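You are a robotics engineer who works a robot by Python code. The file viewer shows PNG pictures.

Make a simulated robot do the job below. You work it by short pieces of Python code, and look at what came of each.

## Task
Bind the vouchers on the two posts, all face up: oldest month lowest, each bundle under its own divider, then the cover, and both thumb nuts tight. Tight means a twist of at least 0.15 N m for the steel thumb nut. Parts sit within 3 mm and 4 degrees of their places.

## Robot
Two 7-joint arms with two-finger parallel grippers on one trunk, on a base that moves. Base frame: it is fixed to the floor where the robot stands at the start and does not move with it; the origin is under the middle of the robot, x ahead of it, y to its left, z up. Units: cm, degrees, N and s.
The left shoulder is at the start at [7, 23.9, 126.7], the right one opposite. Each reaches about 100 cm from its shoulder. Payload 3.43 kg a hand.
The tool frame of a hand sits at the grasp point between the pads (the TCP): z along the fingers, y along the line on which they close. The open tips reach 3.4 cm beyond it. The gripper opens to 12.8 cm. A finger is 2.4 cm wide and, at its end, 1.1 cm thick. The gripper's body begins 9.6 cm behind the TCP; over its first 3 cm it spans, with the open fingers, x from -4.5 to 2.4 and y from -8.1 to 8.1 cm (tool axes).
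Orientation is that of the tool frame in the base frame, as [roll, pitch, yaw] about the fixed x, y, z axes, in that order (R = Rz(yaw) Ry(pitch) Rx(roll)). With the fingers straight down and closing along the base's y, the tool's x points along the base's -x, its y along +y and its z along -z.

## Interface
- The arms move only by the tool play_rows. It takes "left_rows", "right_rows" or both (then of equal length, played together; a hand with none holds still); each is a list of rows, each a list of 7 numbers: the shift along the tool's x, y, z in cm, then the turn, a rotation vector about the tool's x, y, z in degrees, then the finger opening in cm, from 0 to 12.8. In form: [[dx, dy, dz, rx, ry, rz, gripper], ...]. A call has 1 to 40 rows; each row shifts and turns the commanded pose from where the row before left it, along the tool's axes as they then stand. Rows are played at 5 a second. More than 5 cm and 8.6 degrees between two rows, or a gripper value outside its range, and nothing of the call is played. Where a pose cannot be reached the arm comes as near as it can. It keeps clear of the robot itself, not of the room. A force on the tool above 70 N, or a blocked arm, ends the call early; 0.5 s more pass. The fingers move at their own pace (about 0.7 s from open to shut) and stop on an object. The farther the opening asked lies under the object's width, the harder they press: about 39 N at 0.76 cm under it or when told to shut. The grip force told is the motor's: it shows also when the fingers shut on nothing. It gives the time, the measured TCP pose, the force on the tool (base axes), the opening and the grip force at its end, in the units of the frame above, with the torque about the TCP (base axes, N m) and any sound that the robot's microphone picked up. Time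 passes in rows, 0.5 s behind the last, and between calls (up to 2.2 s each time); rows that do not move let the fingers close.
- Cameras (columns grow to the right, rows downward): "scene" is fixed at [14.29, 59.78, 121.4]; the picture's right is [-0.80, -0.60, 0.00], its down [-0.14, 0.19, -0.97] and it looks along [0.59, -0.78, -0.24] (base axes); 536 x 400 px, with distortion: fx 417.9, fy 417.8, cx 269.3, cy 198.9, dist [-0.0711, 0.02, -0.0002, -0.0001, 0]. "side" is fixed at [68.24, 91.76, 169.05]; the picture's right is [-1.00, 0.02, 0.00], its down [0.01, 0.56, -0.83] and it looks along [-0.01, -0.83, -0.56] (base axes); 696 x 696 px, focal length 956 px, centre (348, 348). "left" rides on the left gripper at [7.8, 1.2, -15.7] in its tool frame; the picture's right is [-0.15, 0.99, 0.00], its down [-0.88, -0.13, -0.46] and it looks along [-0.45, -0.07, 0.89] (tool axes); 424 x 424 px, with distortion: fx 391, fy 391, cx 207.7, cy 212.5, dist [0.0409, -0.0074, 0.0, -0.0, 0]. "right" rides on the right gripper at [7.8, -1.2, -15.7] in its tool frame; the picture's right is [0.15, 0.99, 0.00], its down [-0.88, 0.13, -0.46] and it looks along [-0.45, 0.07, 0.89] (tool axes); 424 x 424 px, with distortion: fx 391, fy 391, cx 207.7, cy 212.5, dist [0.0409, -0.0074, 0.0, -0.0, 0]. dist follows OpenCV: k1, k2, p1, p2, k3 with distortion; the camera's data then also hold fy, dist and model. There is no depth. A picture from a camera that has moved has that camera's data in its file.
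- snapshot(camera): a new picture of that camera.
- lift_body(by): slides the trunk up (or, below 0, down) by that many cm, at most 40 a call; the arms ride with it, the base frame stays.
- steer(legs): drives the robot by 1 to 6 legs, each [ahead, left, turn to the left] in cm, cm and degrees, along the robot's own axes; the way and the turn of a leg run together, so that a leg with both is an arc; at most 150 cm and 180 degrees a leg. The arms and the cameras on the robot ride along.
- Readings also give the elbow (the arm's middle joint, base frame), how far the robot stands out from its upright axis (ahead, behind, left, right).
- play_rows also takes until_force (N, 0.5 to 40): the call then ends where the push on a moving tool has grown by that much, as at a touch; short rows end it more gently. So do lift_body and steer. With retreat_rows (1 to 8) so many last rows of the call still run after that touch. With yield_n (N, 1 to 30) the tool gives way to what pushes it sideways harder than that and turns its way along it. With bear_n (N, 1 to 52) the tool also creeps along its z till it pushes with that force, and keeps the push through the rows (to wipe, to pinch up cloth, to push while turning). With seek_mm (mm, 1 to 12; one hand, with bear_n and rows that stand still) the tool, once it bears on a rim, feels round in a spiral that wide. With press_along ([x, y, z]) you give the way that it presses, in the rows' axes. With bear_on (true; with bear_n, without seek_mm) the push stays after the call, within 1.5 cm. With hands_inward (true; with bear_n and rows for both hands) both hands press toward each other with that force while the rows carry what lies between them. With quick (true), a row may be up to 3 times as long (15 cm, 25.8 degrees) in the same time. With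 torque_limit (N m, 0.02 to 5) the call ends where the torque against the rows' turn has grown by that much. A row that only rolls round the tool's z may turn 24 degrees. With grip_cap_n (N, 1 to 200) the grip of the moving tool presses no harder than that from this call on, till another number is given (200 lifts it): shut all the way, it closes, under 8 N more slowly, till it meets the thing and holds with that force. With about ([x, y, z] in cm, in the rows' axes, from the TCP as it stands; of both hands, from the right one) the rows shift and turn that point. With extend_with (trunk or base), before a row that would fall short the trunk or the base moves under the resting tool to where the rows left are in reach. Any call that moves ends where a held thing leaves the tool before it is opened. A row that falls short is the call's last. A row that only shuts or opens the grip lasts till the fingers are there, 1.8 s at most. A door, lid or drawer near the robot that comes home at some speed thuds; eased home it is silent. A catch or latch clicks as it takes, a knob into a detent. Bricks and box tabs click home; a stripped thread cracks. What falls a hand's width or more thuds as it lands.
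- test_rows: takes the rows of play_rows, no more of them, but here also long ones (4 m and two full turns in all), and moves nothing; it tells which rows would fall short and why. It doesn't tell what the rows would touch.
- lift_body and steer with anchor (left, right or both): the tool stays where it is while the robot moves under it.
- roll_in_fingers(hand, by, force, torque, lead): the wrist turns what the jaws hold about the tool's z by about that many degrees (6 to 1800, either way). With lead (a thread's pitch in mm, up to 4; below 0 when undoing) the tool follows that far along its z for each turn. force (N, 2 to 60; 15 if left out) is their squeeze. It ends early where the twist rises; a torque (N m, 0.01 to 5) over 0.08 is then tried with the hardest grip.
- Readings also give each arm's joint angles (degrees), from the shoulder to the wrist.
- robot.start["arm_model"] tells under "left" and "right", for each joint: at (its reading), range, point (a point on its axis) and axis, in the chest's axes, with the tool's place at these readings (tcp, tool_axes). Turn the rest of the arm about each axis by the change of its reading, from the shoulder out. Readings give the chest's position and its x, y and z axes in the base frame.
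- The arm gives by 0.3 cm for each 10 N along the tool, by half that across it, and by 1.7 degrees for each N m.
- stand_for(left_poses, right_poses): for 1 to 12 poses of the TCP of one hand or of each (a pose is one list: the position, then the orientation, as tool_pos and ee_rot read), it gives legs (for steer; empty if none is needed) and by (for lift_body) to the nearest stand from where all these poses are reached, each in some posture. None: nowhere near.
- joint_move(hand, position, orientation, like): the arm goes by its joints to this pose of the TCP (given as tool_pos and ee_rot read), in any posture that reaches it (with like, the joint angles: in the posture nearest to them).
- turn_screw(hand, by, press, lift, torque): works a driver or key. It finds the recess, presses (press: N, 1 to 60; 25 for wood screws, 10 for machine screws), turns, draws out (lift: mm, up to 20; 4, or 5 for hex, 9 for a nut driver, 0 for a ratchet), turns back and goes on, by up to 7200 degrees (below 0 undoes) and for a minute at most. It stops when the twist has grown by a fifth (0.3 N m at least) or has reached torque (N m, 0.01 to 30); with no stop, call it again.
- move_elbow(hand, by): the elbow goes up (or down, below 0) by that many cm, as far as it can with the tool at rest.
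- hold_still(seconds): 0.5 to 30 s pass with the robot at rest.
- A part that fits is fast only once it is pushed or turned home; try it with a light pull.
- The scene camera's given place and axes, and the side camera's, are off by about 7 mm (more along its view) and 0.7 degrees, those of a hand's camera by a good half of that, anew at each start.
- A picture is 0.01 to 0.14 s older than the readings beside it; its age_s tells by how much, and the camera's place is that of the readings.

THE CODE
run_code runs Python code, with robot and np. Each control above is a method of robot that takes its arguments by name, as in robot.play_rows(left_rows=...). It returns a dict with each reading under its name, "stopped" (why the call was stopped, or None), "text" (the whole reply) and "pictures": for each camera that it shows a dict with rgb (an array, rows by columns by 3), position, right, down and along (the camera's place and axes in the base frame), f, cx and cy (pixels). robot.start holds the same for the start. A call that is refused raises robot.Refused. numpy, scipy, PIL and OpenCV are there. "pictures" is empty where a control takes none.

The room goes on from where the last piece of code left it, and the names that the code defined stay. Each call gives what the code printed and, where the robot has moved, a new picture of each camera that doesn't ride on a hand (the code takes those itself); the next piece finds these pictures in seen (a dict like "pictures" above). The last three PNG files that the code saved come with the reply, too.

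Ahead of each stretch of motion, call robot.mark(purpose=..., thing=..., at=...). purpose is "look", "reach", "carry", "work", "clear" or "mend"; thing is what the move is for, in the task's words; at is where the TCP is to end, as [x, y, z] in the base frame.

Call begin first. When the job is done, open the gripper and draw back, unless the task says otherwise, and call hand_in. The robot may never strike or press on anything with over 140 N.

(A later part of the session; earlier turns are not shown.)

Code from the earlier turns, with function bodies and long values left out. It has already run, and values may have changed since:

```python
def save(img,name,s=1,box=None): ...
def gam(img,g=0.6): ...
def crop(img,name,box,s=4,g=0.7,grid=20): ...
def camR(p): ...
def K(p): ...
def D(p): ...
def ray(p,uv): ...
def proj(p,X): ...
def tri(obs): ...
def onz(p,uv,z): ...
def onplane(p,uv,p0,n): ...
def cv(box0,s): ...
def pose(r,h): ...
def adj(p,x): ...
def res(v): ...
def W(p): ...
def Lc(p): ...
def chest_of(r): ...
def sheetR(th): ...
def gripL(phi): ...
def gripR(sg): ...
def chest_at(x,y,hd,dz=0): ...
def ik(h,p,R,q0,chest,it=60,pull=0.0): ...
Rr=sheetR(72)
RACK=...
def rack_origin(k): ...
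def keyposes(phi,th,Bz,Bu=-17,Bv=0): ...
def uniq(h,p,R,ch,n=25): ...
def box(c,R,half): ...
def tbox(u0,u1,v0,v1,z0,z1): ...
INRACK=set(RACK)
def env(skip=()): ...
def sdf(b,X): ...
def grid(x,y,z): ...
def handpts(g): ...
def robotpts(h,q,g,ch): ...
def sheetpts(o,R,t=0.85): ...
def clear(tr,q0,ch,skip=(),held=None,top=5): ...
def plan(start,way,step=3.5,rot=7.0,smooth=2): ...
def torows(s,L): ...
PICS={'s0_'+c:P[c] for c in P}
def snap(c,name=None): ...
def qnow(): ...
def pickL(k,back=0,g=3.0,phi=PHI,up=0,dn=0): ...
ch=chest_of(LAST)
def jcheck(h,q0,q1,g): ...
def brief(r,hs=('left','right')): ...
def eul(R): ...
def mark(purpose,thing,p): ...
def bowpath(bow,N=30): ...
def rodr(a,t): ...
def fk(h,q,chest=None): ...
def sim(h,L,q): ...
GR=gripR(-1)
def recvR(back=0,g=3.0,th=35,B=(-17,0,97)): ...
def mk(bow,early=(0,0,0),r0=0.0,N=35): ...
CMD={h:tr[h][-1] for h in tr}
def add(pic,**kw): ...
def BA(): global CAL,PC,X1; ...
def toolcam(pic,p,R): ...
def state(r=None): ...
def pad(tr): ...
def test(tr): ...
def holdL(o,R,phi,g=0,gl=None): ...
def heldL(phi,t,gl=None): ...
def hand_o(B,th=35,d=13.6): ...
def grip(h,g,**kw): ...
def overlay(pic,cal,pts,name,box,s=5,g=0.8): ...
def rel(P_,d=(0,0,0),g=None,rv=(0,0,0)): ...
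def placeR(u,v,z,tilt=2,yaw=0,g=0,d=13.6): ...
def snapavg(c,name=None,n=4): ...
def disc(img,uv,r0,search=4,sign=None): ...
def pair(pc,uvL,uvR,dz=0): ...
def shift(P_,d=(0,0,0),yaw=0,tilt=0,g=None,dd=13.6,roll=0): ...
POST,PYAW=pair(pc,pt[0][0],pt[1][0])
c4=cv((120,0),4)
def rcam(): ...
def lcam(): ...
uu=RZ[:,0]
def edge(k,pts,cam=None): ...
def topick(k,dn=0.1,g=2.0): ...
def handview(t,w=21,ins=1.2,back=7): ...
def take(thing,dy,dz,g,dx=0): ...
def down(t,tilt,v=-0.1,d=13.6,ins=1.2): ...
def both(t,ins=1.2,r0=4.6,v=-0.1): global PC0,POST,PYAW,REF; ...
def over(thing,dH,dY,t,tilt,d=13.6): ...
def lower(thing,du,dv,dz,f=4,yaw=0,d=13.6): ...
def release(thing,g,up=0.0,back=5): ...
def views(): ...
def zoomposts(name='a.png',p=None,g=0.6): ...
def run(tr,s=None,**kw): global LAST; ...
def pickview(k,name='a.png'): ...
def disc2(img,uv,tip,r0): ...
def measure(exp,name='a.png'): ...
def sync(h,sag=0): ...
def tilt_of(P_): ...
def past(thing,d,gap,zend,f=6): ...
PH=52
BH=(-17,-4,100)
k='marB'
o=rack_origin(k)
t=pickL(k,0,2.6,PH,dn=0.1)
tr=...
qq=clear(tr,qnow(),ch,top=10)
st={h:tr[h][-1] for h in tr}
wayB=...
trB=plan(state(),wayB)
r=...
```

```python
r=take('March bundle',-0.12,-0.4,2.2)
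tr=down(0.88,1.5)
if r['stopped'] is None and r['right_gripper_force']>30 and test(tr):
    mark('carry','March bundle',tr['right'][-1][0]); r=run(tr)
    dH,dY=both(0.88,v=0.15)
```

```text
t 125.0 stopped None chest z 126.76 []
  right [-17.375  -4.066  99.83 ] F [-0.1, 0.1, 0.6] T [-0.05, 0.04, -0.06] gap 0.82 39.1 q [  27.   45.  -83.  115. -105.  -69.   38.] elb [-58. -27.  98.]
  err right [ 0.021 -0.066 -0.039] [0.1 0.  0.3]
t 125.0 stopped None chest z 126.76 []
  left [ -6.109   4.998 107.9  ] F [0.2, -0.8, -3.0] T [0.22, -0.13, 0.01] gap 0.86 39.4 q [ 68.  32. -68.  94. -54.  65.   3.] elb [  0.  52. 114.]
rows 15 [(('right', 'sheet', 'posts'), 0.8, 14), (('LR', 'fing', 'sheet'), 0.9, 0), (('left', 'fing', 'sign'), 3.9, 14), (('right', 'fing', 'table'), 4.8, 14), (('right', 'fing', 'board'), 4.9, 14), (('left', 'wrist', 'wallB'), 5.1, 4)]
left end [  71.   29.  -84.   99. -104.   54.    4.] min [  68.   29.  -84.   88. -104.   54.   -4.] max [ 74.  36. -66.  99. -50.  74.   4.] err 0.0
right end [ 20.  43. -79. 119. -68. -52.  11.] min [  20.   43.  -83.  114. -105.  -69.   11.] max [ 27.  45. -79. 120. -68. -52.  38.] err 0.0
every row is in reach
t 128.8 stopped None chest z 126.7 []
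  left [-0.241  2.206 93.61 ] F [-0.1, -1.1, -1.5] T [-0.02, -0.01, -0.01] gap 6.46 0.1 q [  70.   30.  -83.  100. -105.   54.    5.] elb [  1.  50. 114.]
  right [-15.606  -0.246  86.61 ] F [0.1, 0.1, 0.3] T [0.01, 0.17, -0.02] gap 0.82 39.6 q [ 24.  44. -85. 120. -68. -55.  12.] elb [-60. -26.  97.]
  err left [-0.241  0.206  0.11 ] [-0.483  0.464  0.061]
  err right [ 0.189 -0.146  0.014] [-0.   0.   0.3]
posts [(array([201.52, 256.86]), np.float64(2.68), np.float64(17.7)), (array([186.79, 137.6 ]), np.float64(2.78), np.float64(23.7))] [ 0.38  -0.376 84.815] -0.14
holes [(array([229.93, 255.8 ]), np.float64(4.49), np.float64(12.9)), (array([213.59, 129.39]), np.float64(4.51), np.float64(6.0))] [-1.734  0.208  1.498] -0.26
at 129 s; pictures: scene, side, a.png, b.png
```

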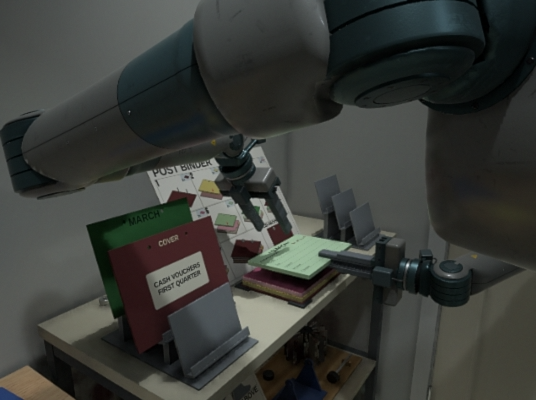

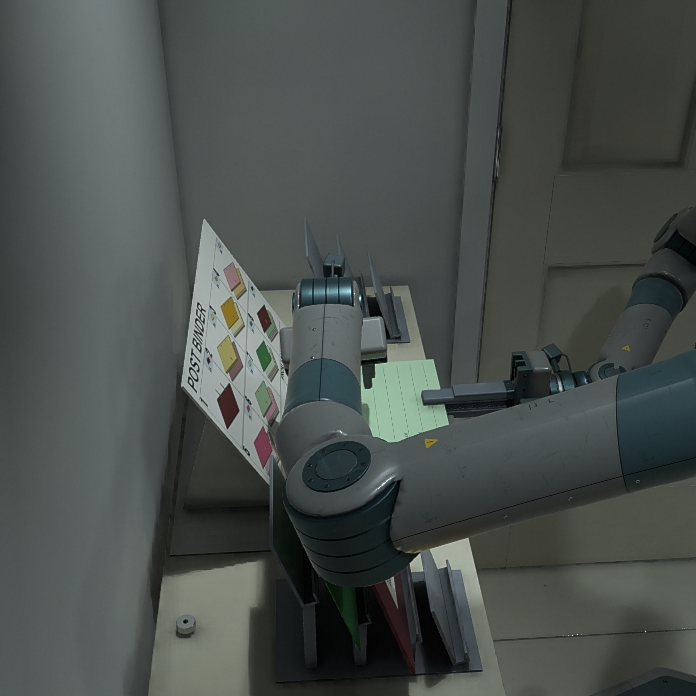

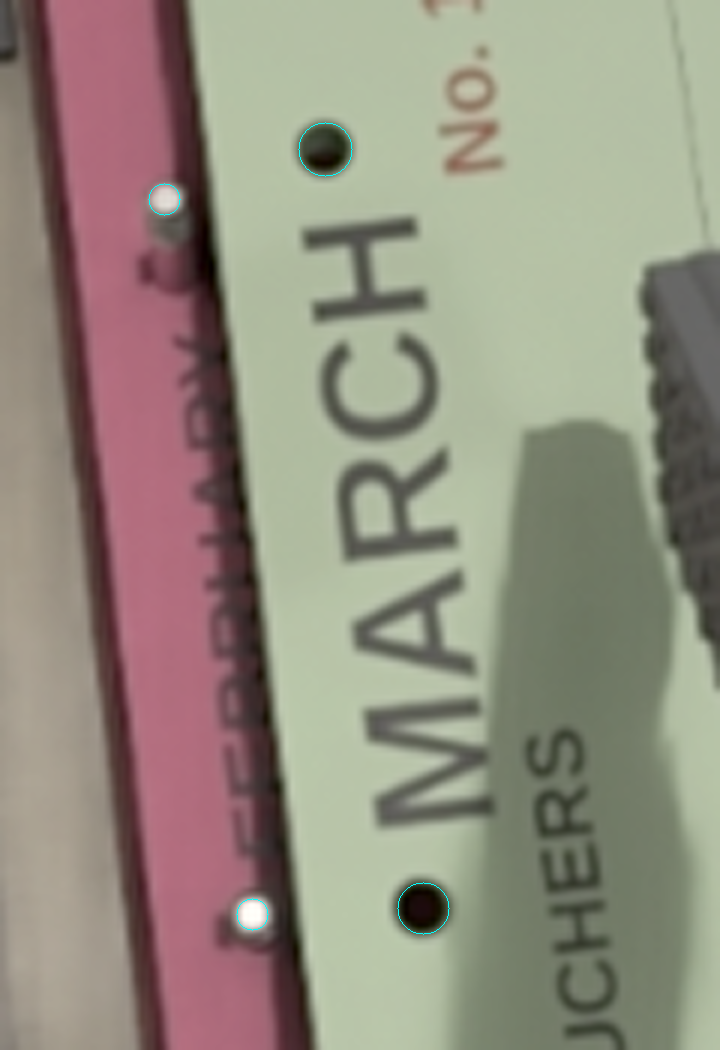

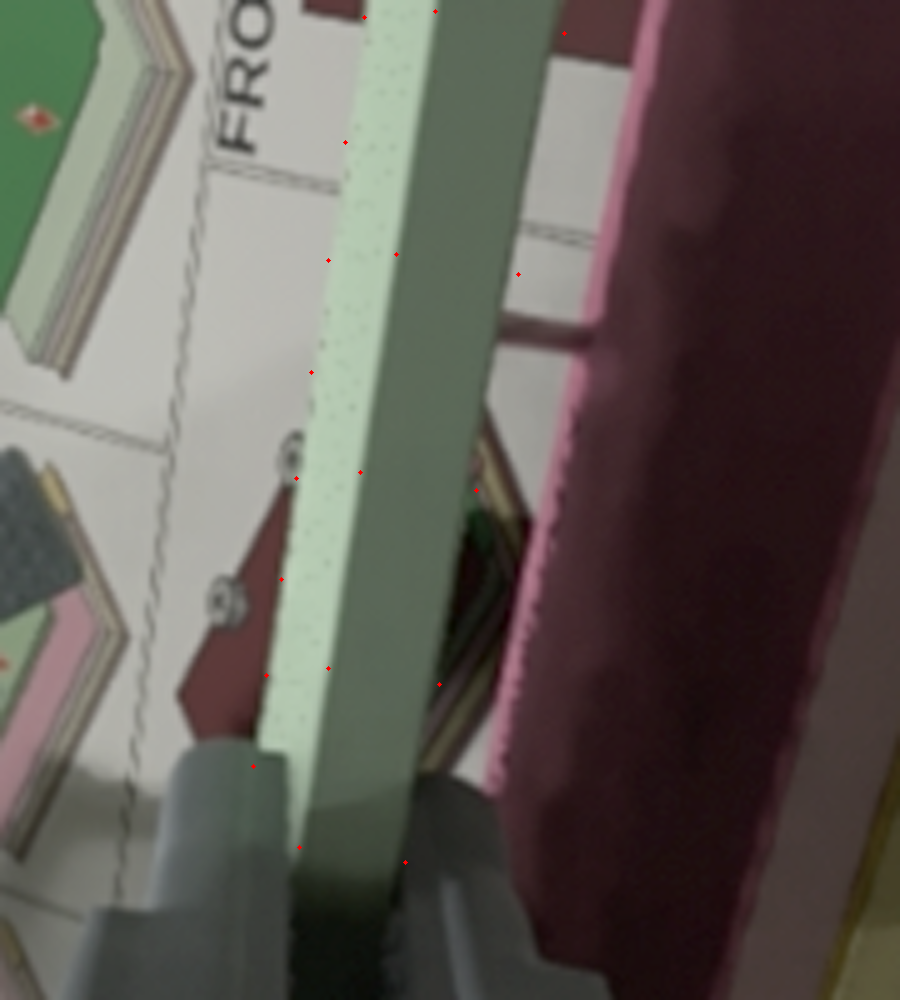

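```python
DD=13.9
d,y,p_=over('March bundle',dH+[0.03,0,0],dY,0.88,1.5,d=DD)
if np.linalg.norm(d)<0.09:
    a=shift(CMD['right'],(-0.5*(d[0]+0.02),-0.6*d[1],-0.95))
    mark('carry','March bundle',a[0]); r=run(plan(state(),[{'right':a,'n':4}],smooth=0),until_force=6)
    d,y,p_=measure(POST+[0,0,0.23],'b.png')
```

```text
t 130.0 stopped None chest z 126.73 []
  right [-14.029  -0.342  86.38 ] F [0.4, -0.6, 1.0] T [-0.05, 0.15, 0.0] gap 0.82 38.9 q [ 26.  43. -85. 117. -67. -55.  13.] elb [-58. -26.  97.]
  err right [0.051 0.03  0.102] [-0.     0.     0.037]
hole [ 2.516 -0.17 ] tip [ 1.205 -0.304] r 2.7 rms 5.7
hole [3.402 0.034] tip [2.26  0.816] r 3.1 rms 6.4
off L,R [array([-0.078,  0.018,  0.   ]), array([-0.136,  0.04 ,  0.   ])] mean [-0.107  0.029  0.   ] yaw -0.42
at 130 s; pictures: scene, side, a.png
```

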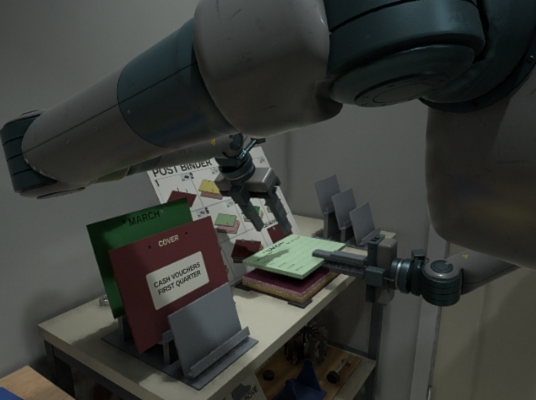

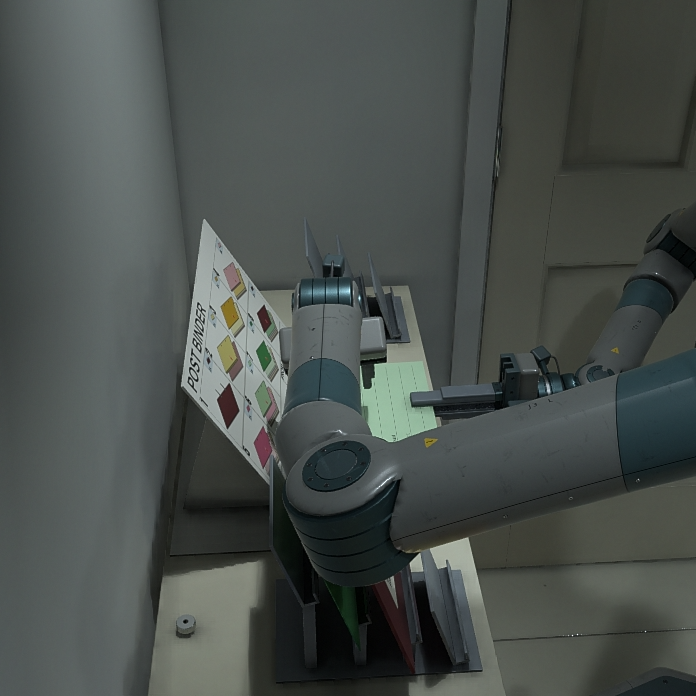

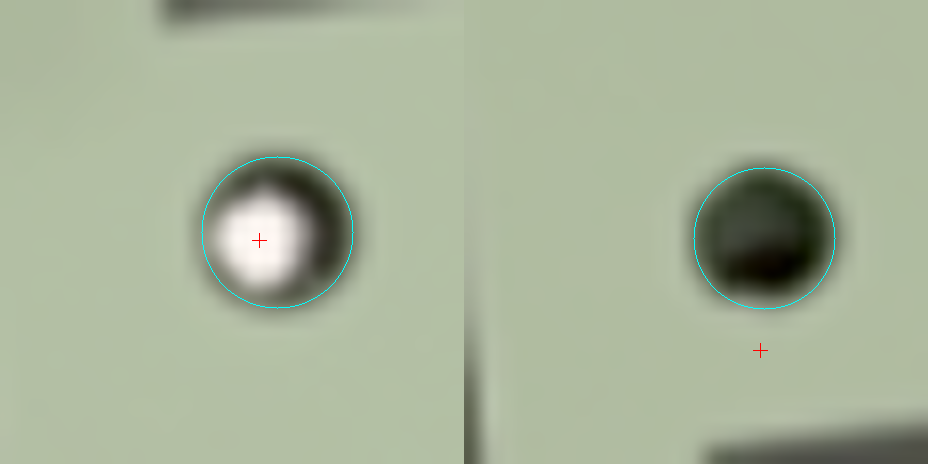

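```python
a=shift(CMD['right'],(0.09,-0.025,-0.2),yaw=0.2,dd=DD)
mark('carry','March bundle',a[0]); r=run(plan(state(),[{'right':a,'n':2}],smooth=0))
d,y,p_=measure(POST+[0,0,0.98])
if np.linalg.norm(d)<0.075:
    a=shift(CMD['right'],(-0.6*(d[0]+0.0),-0.6*d[1],-0.75))
    mark('carry','March bundle',a[0]); r=run(plan(state(),[{'right':a,'n':4}],smooth=0),until_force=6)
    d,y,p_=measure(POST+[0,0,0.23],'b.png')
```

```text
t 130.7 stopped None chest z 126.73 []
  right [-13.855  -0.451  86.09 ] F [-1.5, -0.3, 0.5] T [-0.06, 0.16, -0.01] gap 0.82 38.9 q [ 26.  43. -85. 117. -66. -54.  14.] elb [-58. -26.  97.]
  err right [ 0.135 -0.006  0.012] [-0.103  0.299  0.237]
hole [1.511 0.288] tip [ 1.178 -0.245] r 2.7 rms 5.4
hole [1.307 0.766] tip [ 1.36  -0.453] r 2.0 rms 6.3
off L,R [array([-0.016,  0.035,  0.   ]), array([-0.   ,  0.068,  0.   ])] mean [-0.008  0.052  0.   ] yaw 0.12
t 132.0 stopped None chest z 126.73 []
  right [-13.897  -0.499  85.35 ] F [-1.2, 0.0, -0.2] T [-0.02, 0.14, -0.02] gap 0.82 39.2 q [ 26.  43. -85. 116. -68. -54.  15.] elb [-58. -26.  97.]
  err right [ 0.087 -0.023  0.022] [-0.103  0.299  0.137]
hole [0.324 0.172] tip [ 0.835 -0.19 ] r 2.7 rms 8.3
hole [0.285 0.676] tip [1.181 0.007] r 2.4 rms 4.9
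off L,R [array([0.035, 0.018, 0.   ]), array([0.043, 0.055, 0.   ])] mean [0.039 0.037 0.   ] yaw 0.06
at 132 s; pictures: scene, side, a.png, b.png
```

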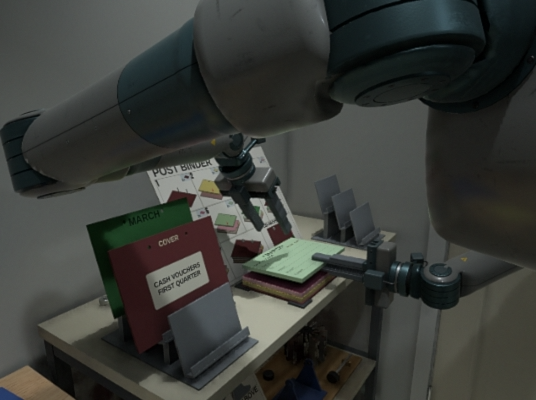

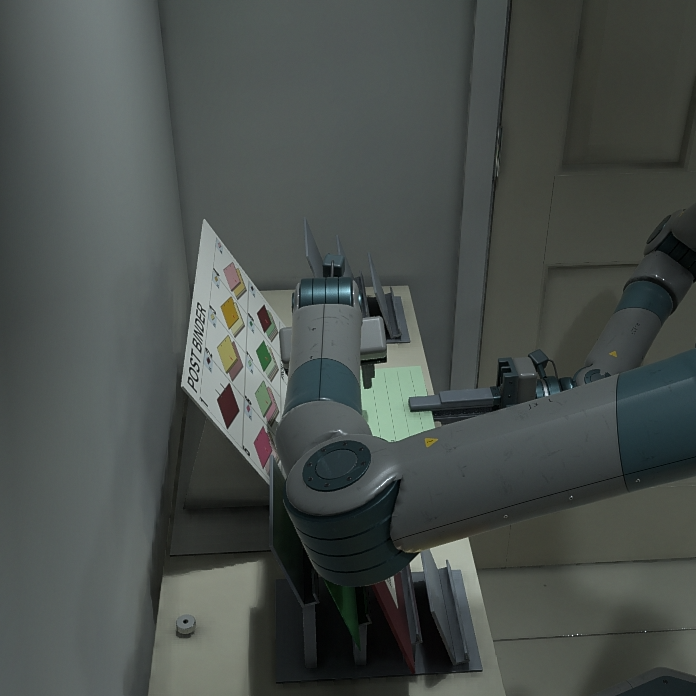

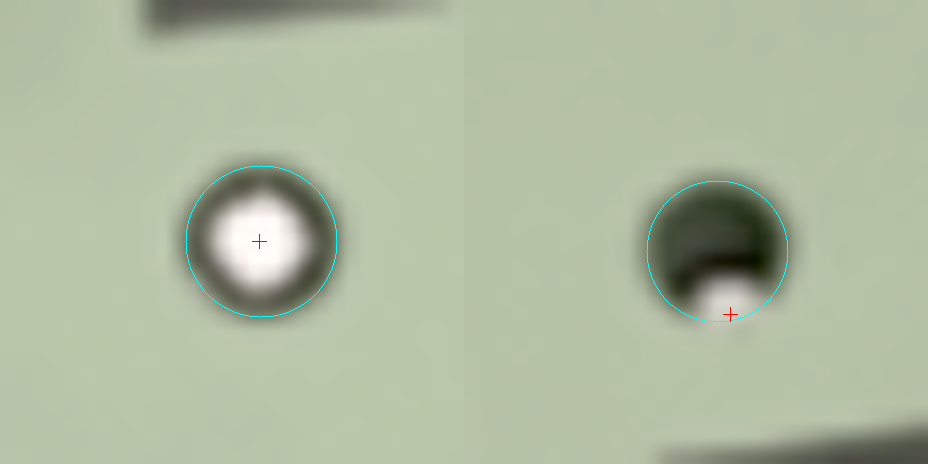

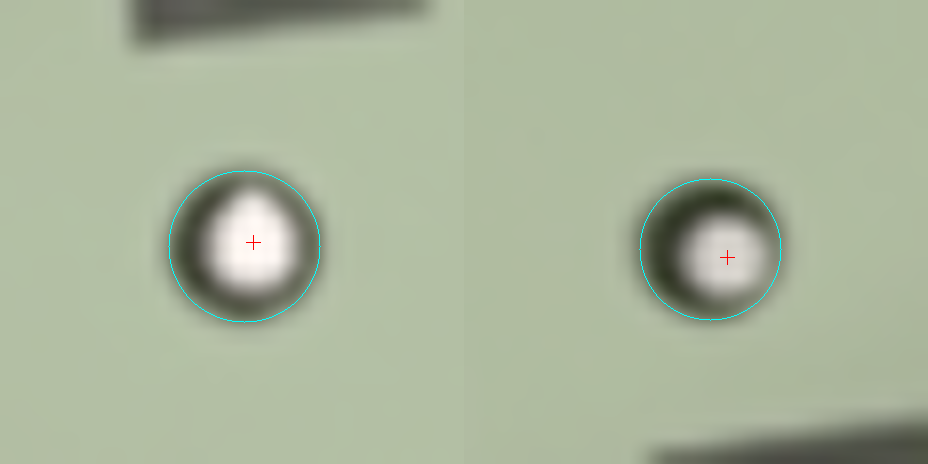

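```python
r=past('March bundle',(0.02,0.025),0.25,84.6)
if r['stopped'] is None and r['right_torque'][1]>0.0: r=release('March bundle',1.5,back=4.8)
_=views(); _=zoomposts('c.png')
```

```text
t 133.9 stopped None chest z 126.73 []
  right [-14.007  -0.483  84.79 ] F [-0.1, 1.6, -0.7] T [-0.06, 0.1, 0.04] gap 0.82 38.6 q [ 26.  42. -85. 115. -69. -53.  16.] elb [-58. -26.  97.]
  err right [0.004 0.025 0.19 ] [-0.103  0.299  0.237]
t 136.5 stopped None chest z 126.6 []
  right [-18.826  -0.533  84.56 ] F [-0.5, 0.2, -0.3] T [-0.02, -0.02, 0.03] gap 1.55 0.0 q [ 22.  46. -87. 118. -74. -56.  18.] elb [-62. -26.  96.]
  err right [-0.016 -0.024 -0.04 ] [ 0.302 -0.197  0.337]
at 137 s; pictures: scene, side, a.png, b.png, c.png
```

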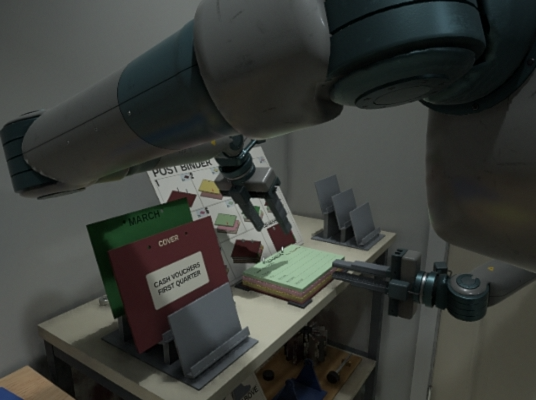

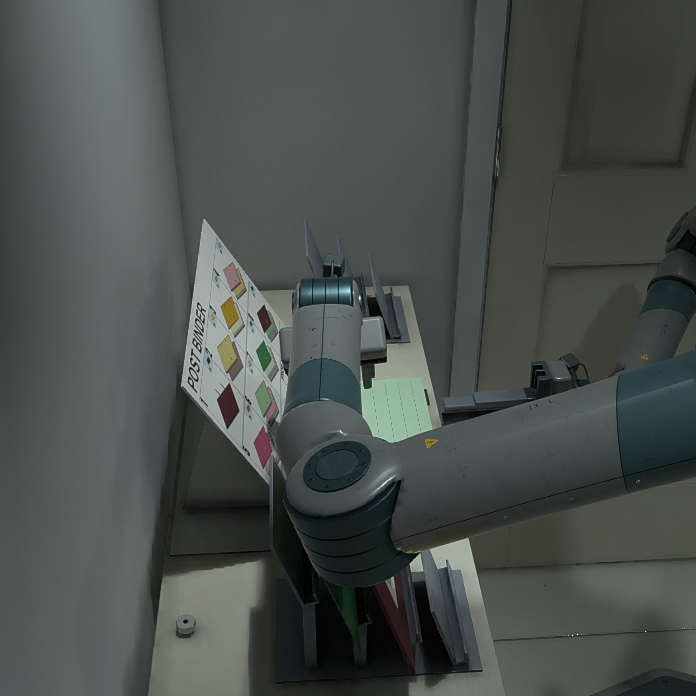

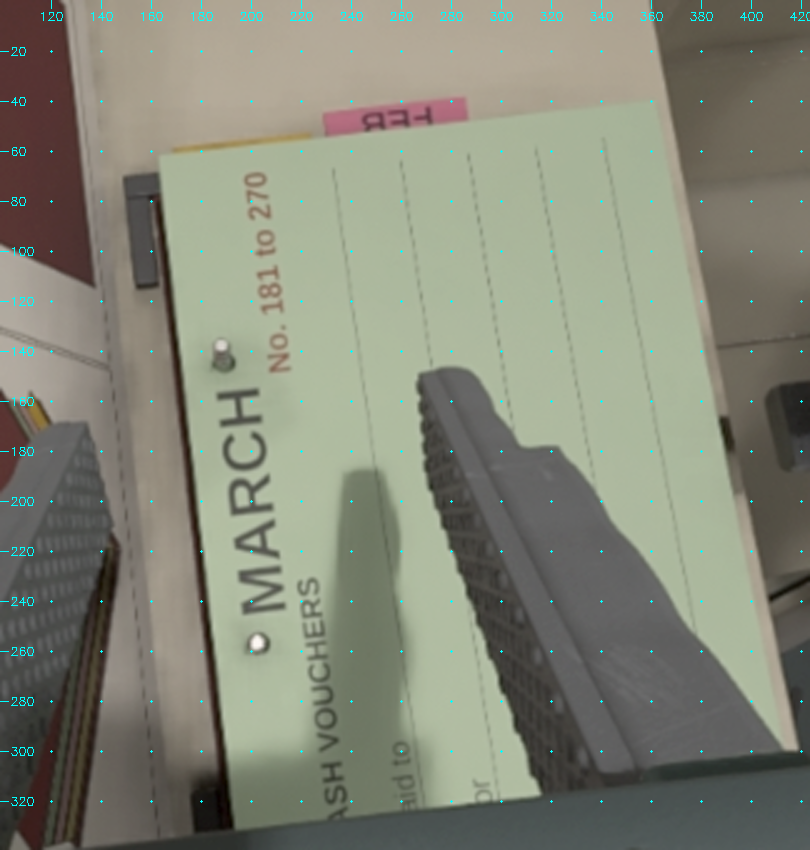

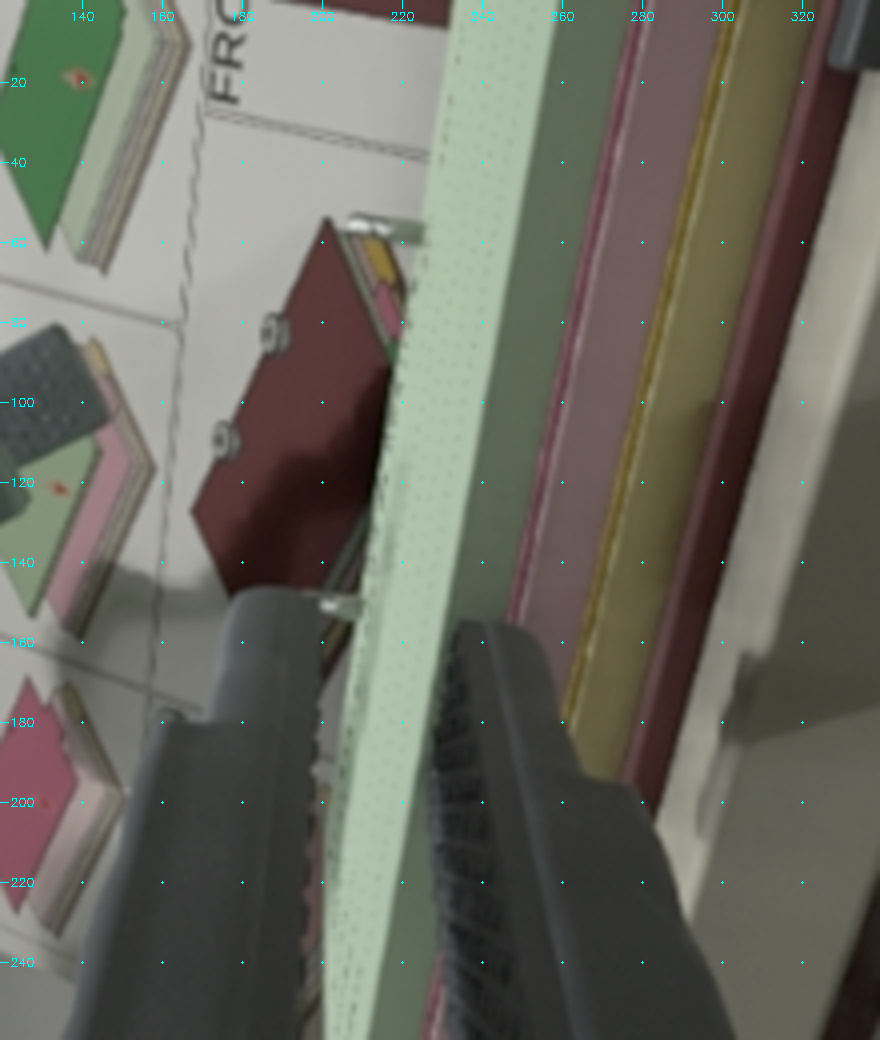

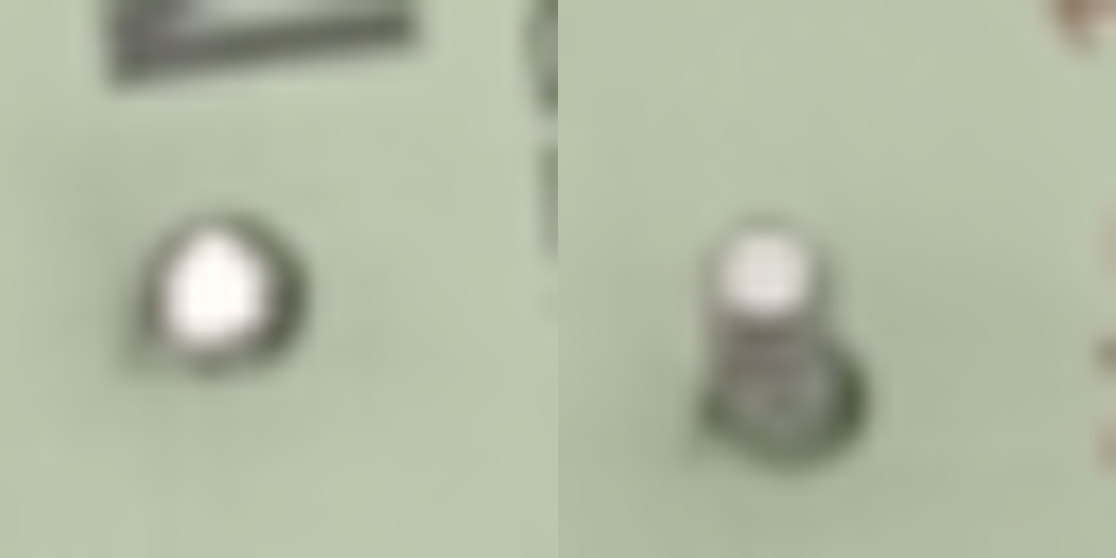

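```python
for nm,a,u in [('stack far',(425,200),1.2),('stack far',(370,530),1.2),('stack near',(517,200),-13.7),('stack near',(463,500),-13.7),('post',(346,223),0),('post',(320,604),0)]:
    print(nm,Lc(onplane(rcam(),c4(*a),W([u,0,0]),uu)))
PH=45; GL=np.array([-0.2,-1.0,0]); BH=(-17,1,100); k='marD'; o=rack_origin(k)
t=pickL(k,0,2.0,PH,dn=0.05)
tr=plan(state(),[{'left':(W([2,15,108.5]),sheetR(78)@gripL(50),4.5),'right':(W([-21,0,91]),sheetR(20)@GR,2.2)},{'left':pickL(k,8.5,2.5,PH),'right':recvR(7,2.5,B=BH)},{'left':t,'step':1.7}])
qq=clear(tr,qnow(),ch,top=10)
st={h:tr[h][-1] for h in tr}; st['left']=rel(t,g=0)
wayB=[{'left':holdL(o+Rr@[2.8,0,0.3],Rr,PH),'step':1.4},{'left':holdL(o+Rr@[9,-23,1.2],Rr,PH)},{'left':holdL(hand_o(BH),sheetR(35),PH),'rot':5.5}]
trB=plan(st,wayB)
clear(trB,qq,ch,skip=(k,),held=heldL(PH,0.1),top=10)
test(tr);print(robot.test_rows(left_rows=torows(CMD['left'],tr['left'][1::2]+trB['left']))['text'])
```

```text
stack far [ 1.2   -4.647 83.506]
stack far [ 1.2    2.35  83.553]
stack near [-13.7    -6.203  83.654]
stack near [-13.7    -2.601  83.626]
post [-0.    -4.112 85.096]
post [-0.     3.837 84.501]
rows 21 [(('left', 'fing', 'marD'), 0.9, 19), (('left', 'fing', 'marD_sup'), 0.9, 20), (('left', 'fing', 'janD_sup'), 1.4, 18), (('left', 'fing', 'cov'), 2.0, 19), (('right', 'fing', 'table'), 2.8, 0), (('right', 'fing', 'board'), 2.9, 0), (('left', 'body', 'marD'), 3.2, 20), (('left', 'fing', 'janD_lip'), 3.6, 20), (('left', 'body', 'janD_sup'), 4.0, 20), (('left', 'fing', 'sign'), 4.2, 0)]
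left end [ 62.  70. -69. 108. -62.  56. -34.] min [  62.   30.  -83.   99. -104.   54.  -38.] max [ 77.  75. -66. 111. -56.  65.   4.] err 0.0
right end [  15.   42.  -80.  113. -114.  -69.   36.] min [  15.   42.  -86.  113. -114.  -70.   18.] max [ 21.  46. -80. 118. -74. -56.  36.] err 0.0
rows 19 [(('left', 'sheet', 'marD_sup'), 0.1, 0), (('left', 'sheet', 'marD_lip'), 0.2, 2), (('left', 'fing', 'marD_sup'), 1.0, 0), (('left', 'sheet', 'cov'), 2.4, 10), (('left', 'fing', 'janD_sup'), 2.5, 0), (('left', 'fing', 'cov'), 3.0, 1), (('left', 'sheet', 'cov_sup'), 3.1, 5), (('left', 'sheet', 'janD_lip'), 3.3, 0), (('LR', 'sheet', 'fing'), 3.5, 18), (('left', 'body', 'janD_sup'), 4.2, 0)]
left end [ 68.  29. -70.  91. -55.  56.   3.] min [ 62.  29. -72.  91. -73.  56. -34.] max [ 77.  70. -68. 108. -55.  59.   3.] err 0.0
every row is in reach
every row is in reach
at 137 s; pictures: scene, side
```

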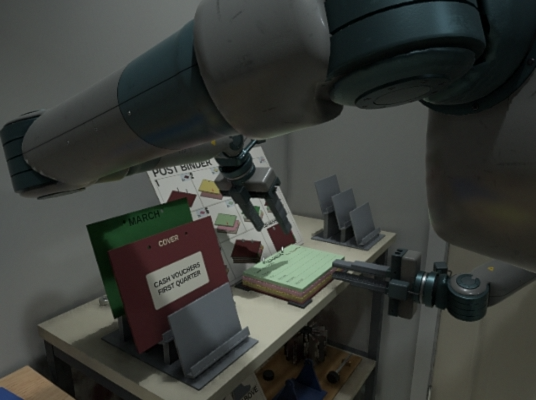

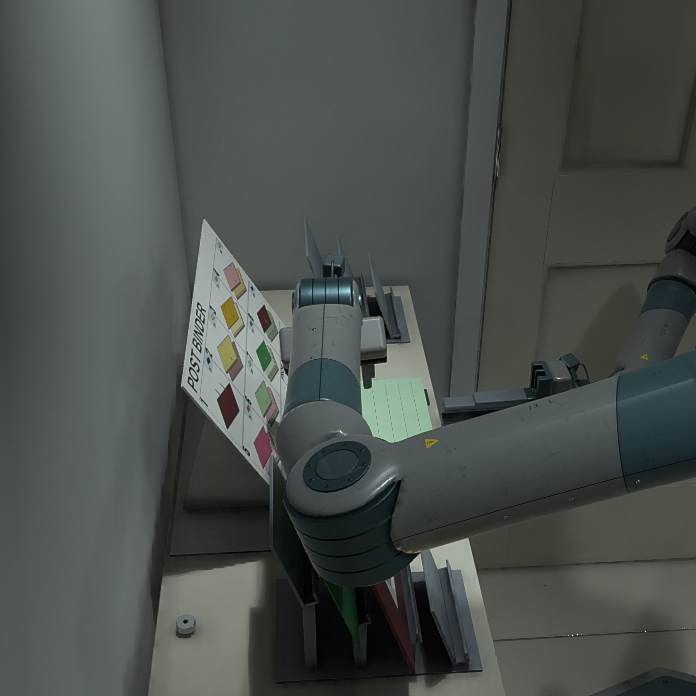

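```python
mark('reach','March divider',t[0]); r=run(tr)
PICS['s8_left']=pickview(k); LC8=lcam(); crop(PICS['s8_left']['rgb'],'b.png',(0,0,424,340),3)
```

```text
t 141.9 stopped None chest z 126.67 []
  left [  3.79   32.633 100.87 ] F [-0.2, 0.5, -0.5] T [0.01, 0.02, -0.01] gap 2.18 0.0 q [ 61.  70. -70. 109. -62.  56. -34.] elb [-10.  77. 119.]
  right [-22.624   0.915  95.94 ] F [-0.7, -0.8, 0.3] T [-0.01, 0.01, -0.03] gap 2.45 0.1 q [  20.   43.  -87.  113. -112.  -74.   35.] elb [-61. -24.  95.]
  err left [-0.277  0.283 -0.049] [-0.322  0.225  0.244]
  err right [ 0.11  -0.085 -0.045] [-0.1 -0.2  0.2]
at 142 s; pictures: scene, side, a.png, b.png
```

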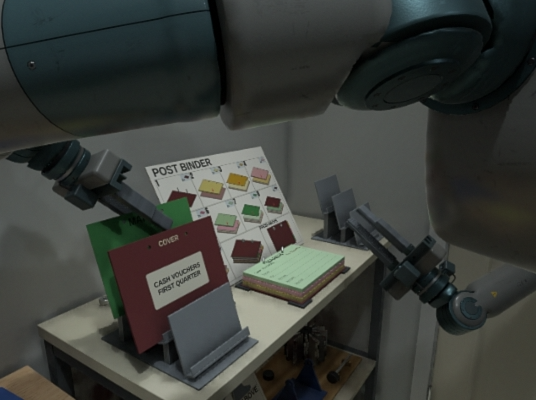

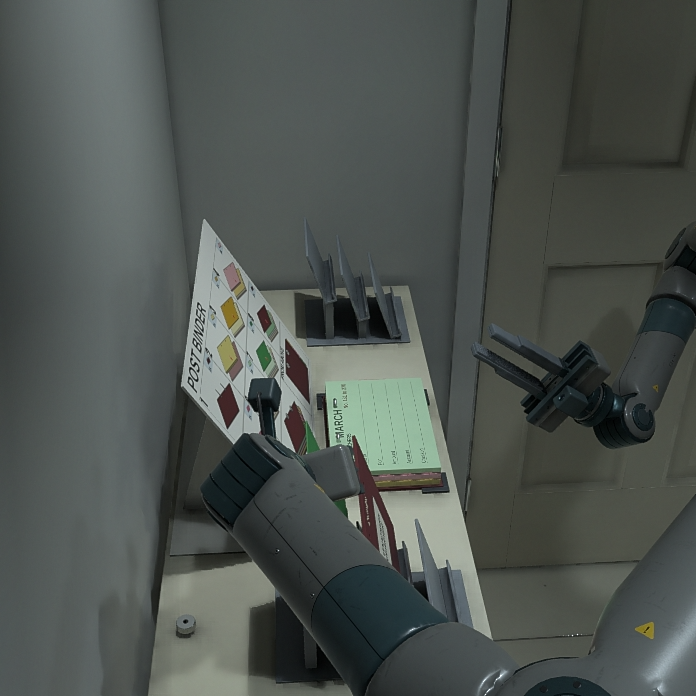

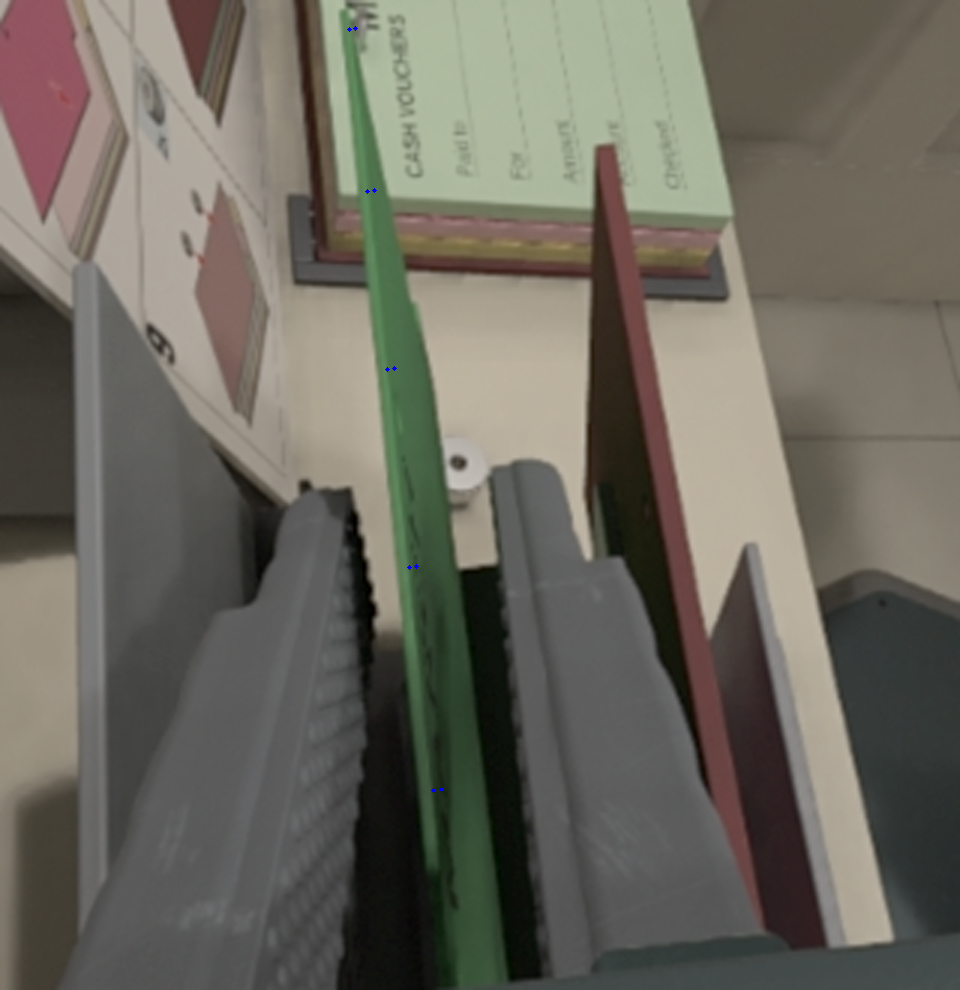

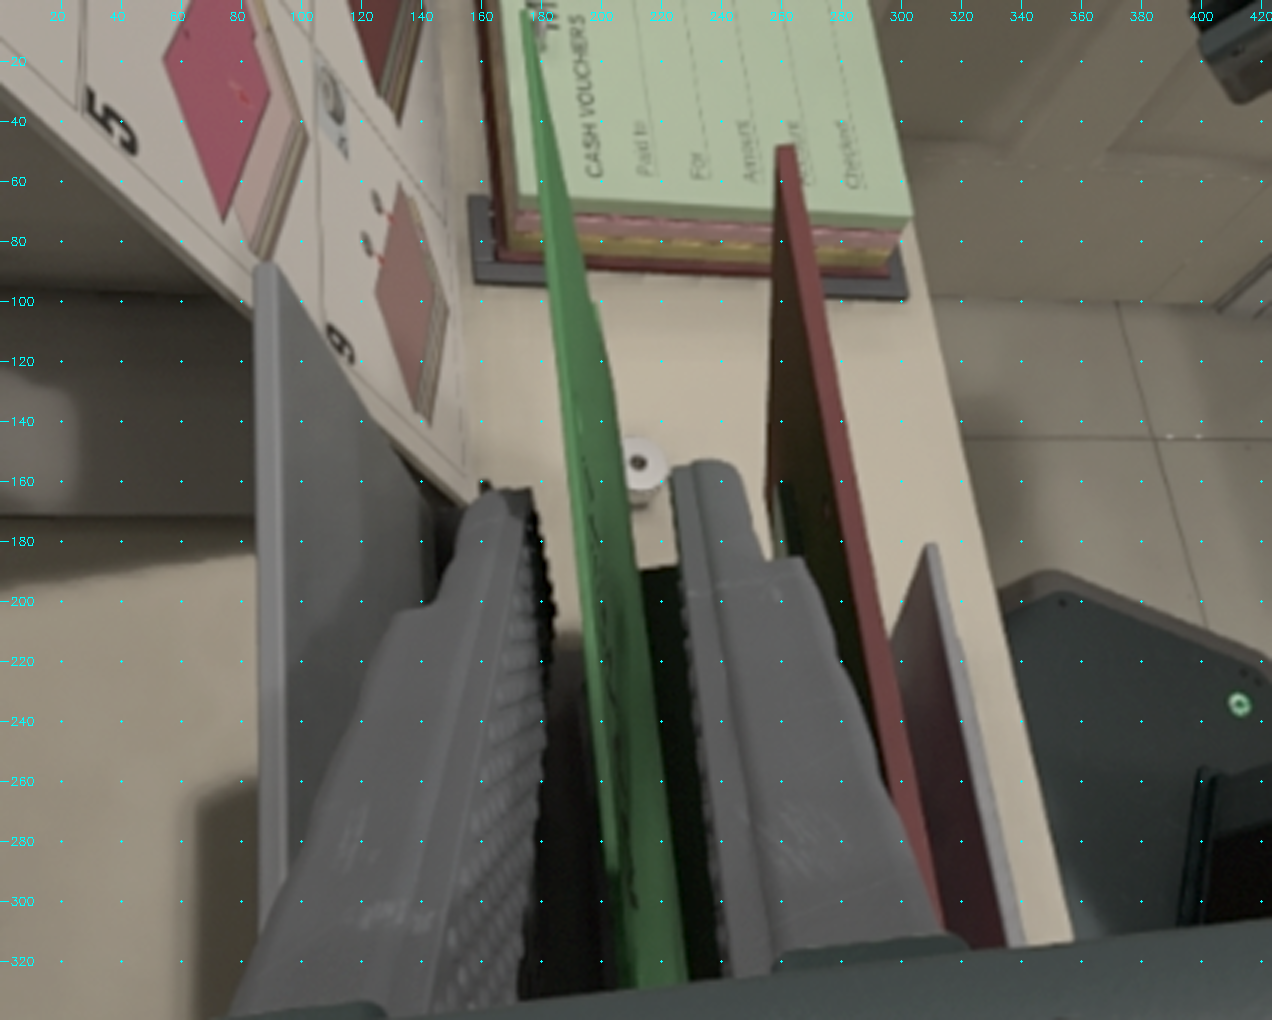

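```python
edge('cov',[(776,146),(794,144),(868,650),(890,648)],LC8)
r=grip('left',0)
trB=plan(state(),wayB)
if r['left_gripper_force']>30 and test(trB):
    mark('carry','March divider',trB['left'][-1][0]); INRACK.discard(k); r=run(trB)
    handview(0.1)
```

```text
cov [  1.6   -11.206  -0.271]
cov [  1.6   -11.181   0.067]
cov [ 1.6   -1.096 -0.286]
cov [ 1.6   -1.079  0.069]
t 142.8 stopped None chest z 126.67 []
  left [  3.885  32.718 100.79 ] F [0.1, 0.3, 0.4] T [0.0, -0.02, -0.05] gap 0.06 38.7 q [ 61.  70. -69. 109. -61.  56. -34.] elb [-10.  77. 119.]
  text: ['left_mean force: [0.16, -0.16, 0.07]', 'right_mean force: [-0.05, 0.16, -0.13]']
  err left [-0.182  0.368 -0.129] [-0.344  0.295  0.177]
every row is in reach
t 147.5 stopped None chest z 126.61 []
  left [ -6.079   0.189 107.86 ] F [0.1, 0.7, 0.0] T [-0.03, -0.04, 0.03] gap 0.06 38.7 q [ 69.  30. -71.  93. -55.  55.   3.] elb [  1.  50. 114.]
  err left [-0.055  0.189  0.174] [-0.215 -0.01   0.22 ]
at 148 s; pictures: scene, side, a.png, b.png
```

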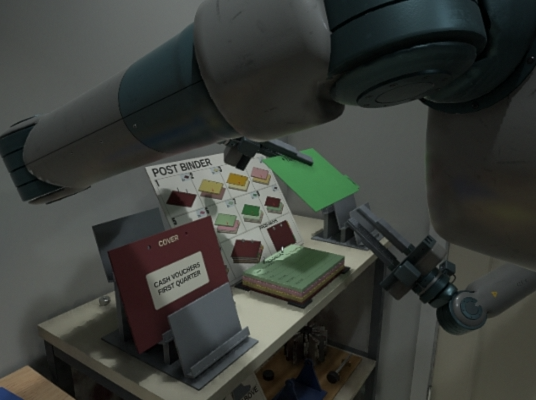

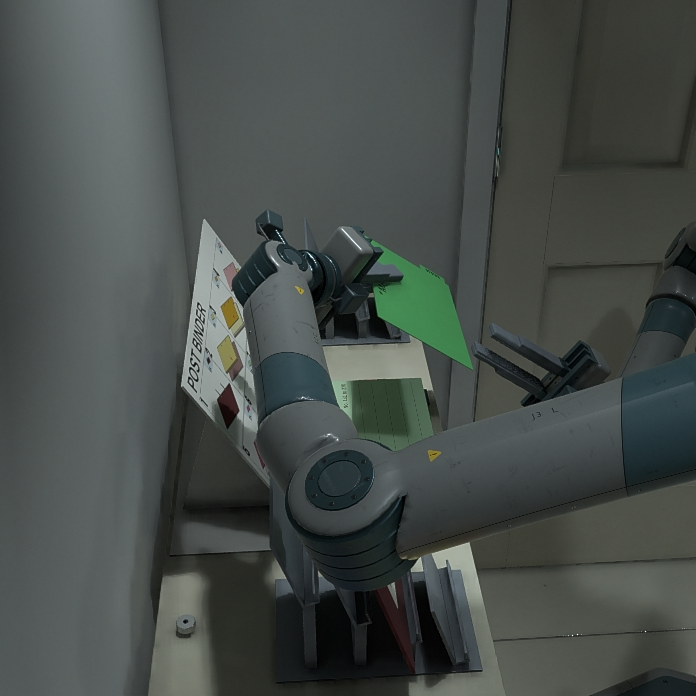

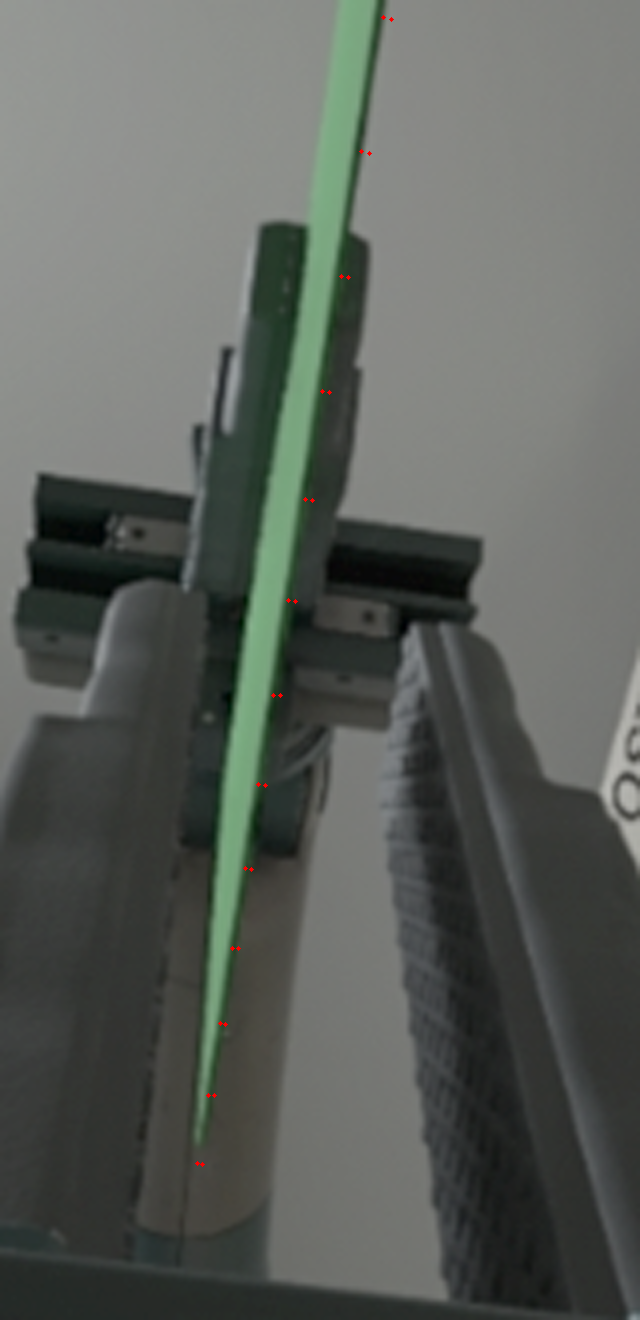

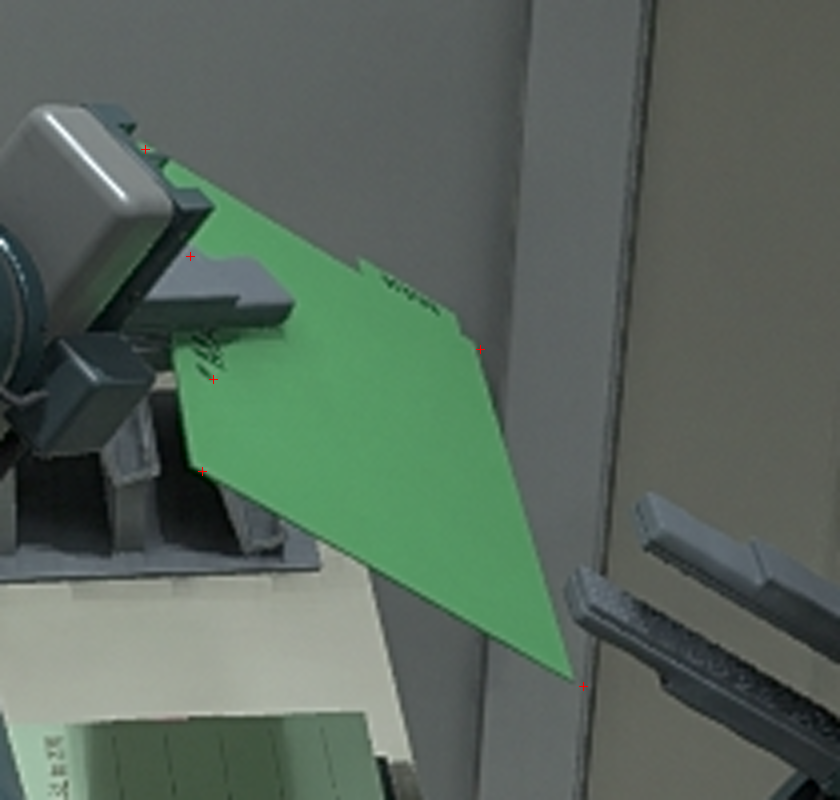

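```python
DD=14.2
r=take('March divider',-0.07,-0.3,1.6)
tr=down(0.1,7.5,d=DD)
if r['stopped'] is None and r['right_gripper_force']>30 and test(tr):
    mark('carry','March divider',tr['right'][-1][0]); r=run(tr)
    dH,dY=both(0.1,v=0.1)
```

```text
t 150.2 stopped None chest z 126.61 []
  right [-17.187   0.891  99.95 ] F [-0.6, 0.4, 0.1] T [-0.06, 0.11, -0.06] gap 0.02 36.4 q [  25.   40.  -83.  116. -105.  -68.   31.] elb [-58. -24.  95.]
  err right [ 0.099 -0.109  0.065] [ 0.  -0.   0.1]
t 150.2 stopped None chest z 126.61 []
  left [ -6.051   0.328 107.7  ] F [0.7, -0.3, 0.2] T [0.07, 0.01, 0.06] gap 0.06 39.1 q [ 69.  30. -71.  93. -55.  55.   4.] elb [  0.  50. 114.]
rows 15 [(('right', 'sheet', 'posts'), 0.6, 14), (('LR', 'fing', 'sheet'), 1.0, 1), (('LR', 'body', 'sheet'), 2.7, 0), (('left', 'fing', 'sign'), 3.9, 14), (('right', 'sheet', 'board'), 5.0, 14), (('left', 'fing', 'posts'), 5.4, 14)]
left end [  74.   29.  -88.   99. -103.   51.    5.] min [  69.   29.  -88.   90. -103.   51.   -4.] max [ 76.  35. -68.  99. -51.  64.   5.] err 0.0
right end [ 22.  45. -79. 125. -55. -53.   0.] min [  19.   40.  -83.  115. -105.  -67.    0.] max [ 25.  45. -79. 125. -55. -53.  32.] err 0.0
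every row is in reach
t 154.1 stopped None chest z 126.65 []
  left [-0.238  2.086 93.59 ] F [-0.3, 0.1, -0.5] T [-0.02, 0.01, 0.0] gap 6.35 0.0 q [  73.   30.  -87.  100. -104.   51.    6.] elb [  1.  49. 116.]
  right [-16.213  -0.173  87.65 ] F [0.2, 0.3, 0.5] T [-0.02, 0.05, 0.01] gap 0.02 36.8 q [ 26.  46. -85. 126. -56. -56.   4.] elb [-59. -27.  98.]
  err left [-0.238  0.086  0.09 ] [-0.278  0.396 -0.181]
  err right [ 0.065 -0.073 -0.053] [0.2 0.  0.2]
posts [(array([204.2 , 257.62]), np.float64(2.48), np.float64(23.4)), (array([189.23, 138.05]), np.float64(2.03), np.float64(23.3))] [ 0.219 -0.304 84.871] -0.1
holes [(array([239.19, 256.06]), np.float64(5.1), np.float64(10.6)), (array([221.74, 132.99]), np.float64(4.39), np.float64(3.4))] [-2.145  0.206  0.794] 0.22
at 154 s; pictures: scene, side, a.png, b.png
```

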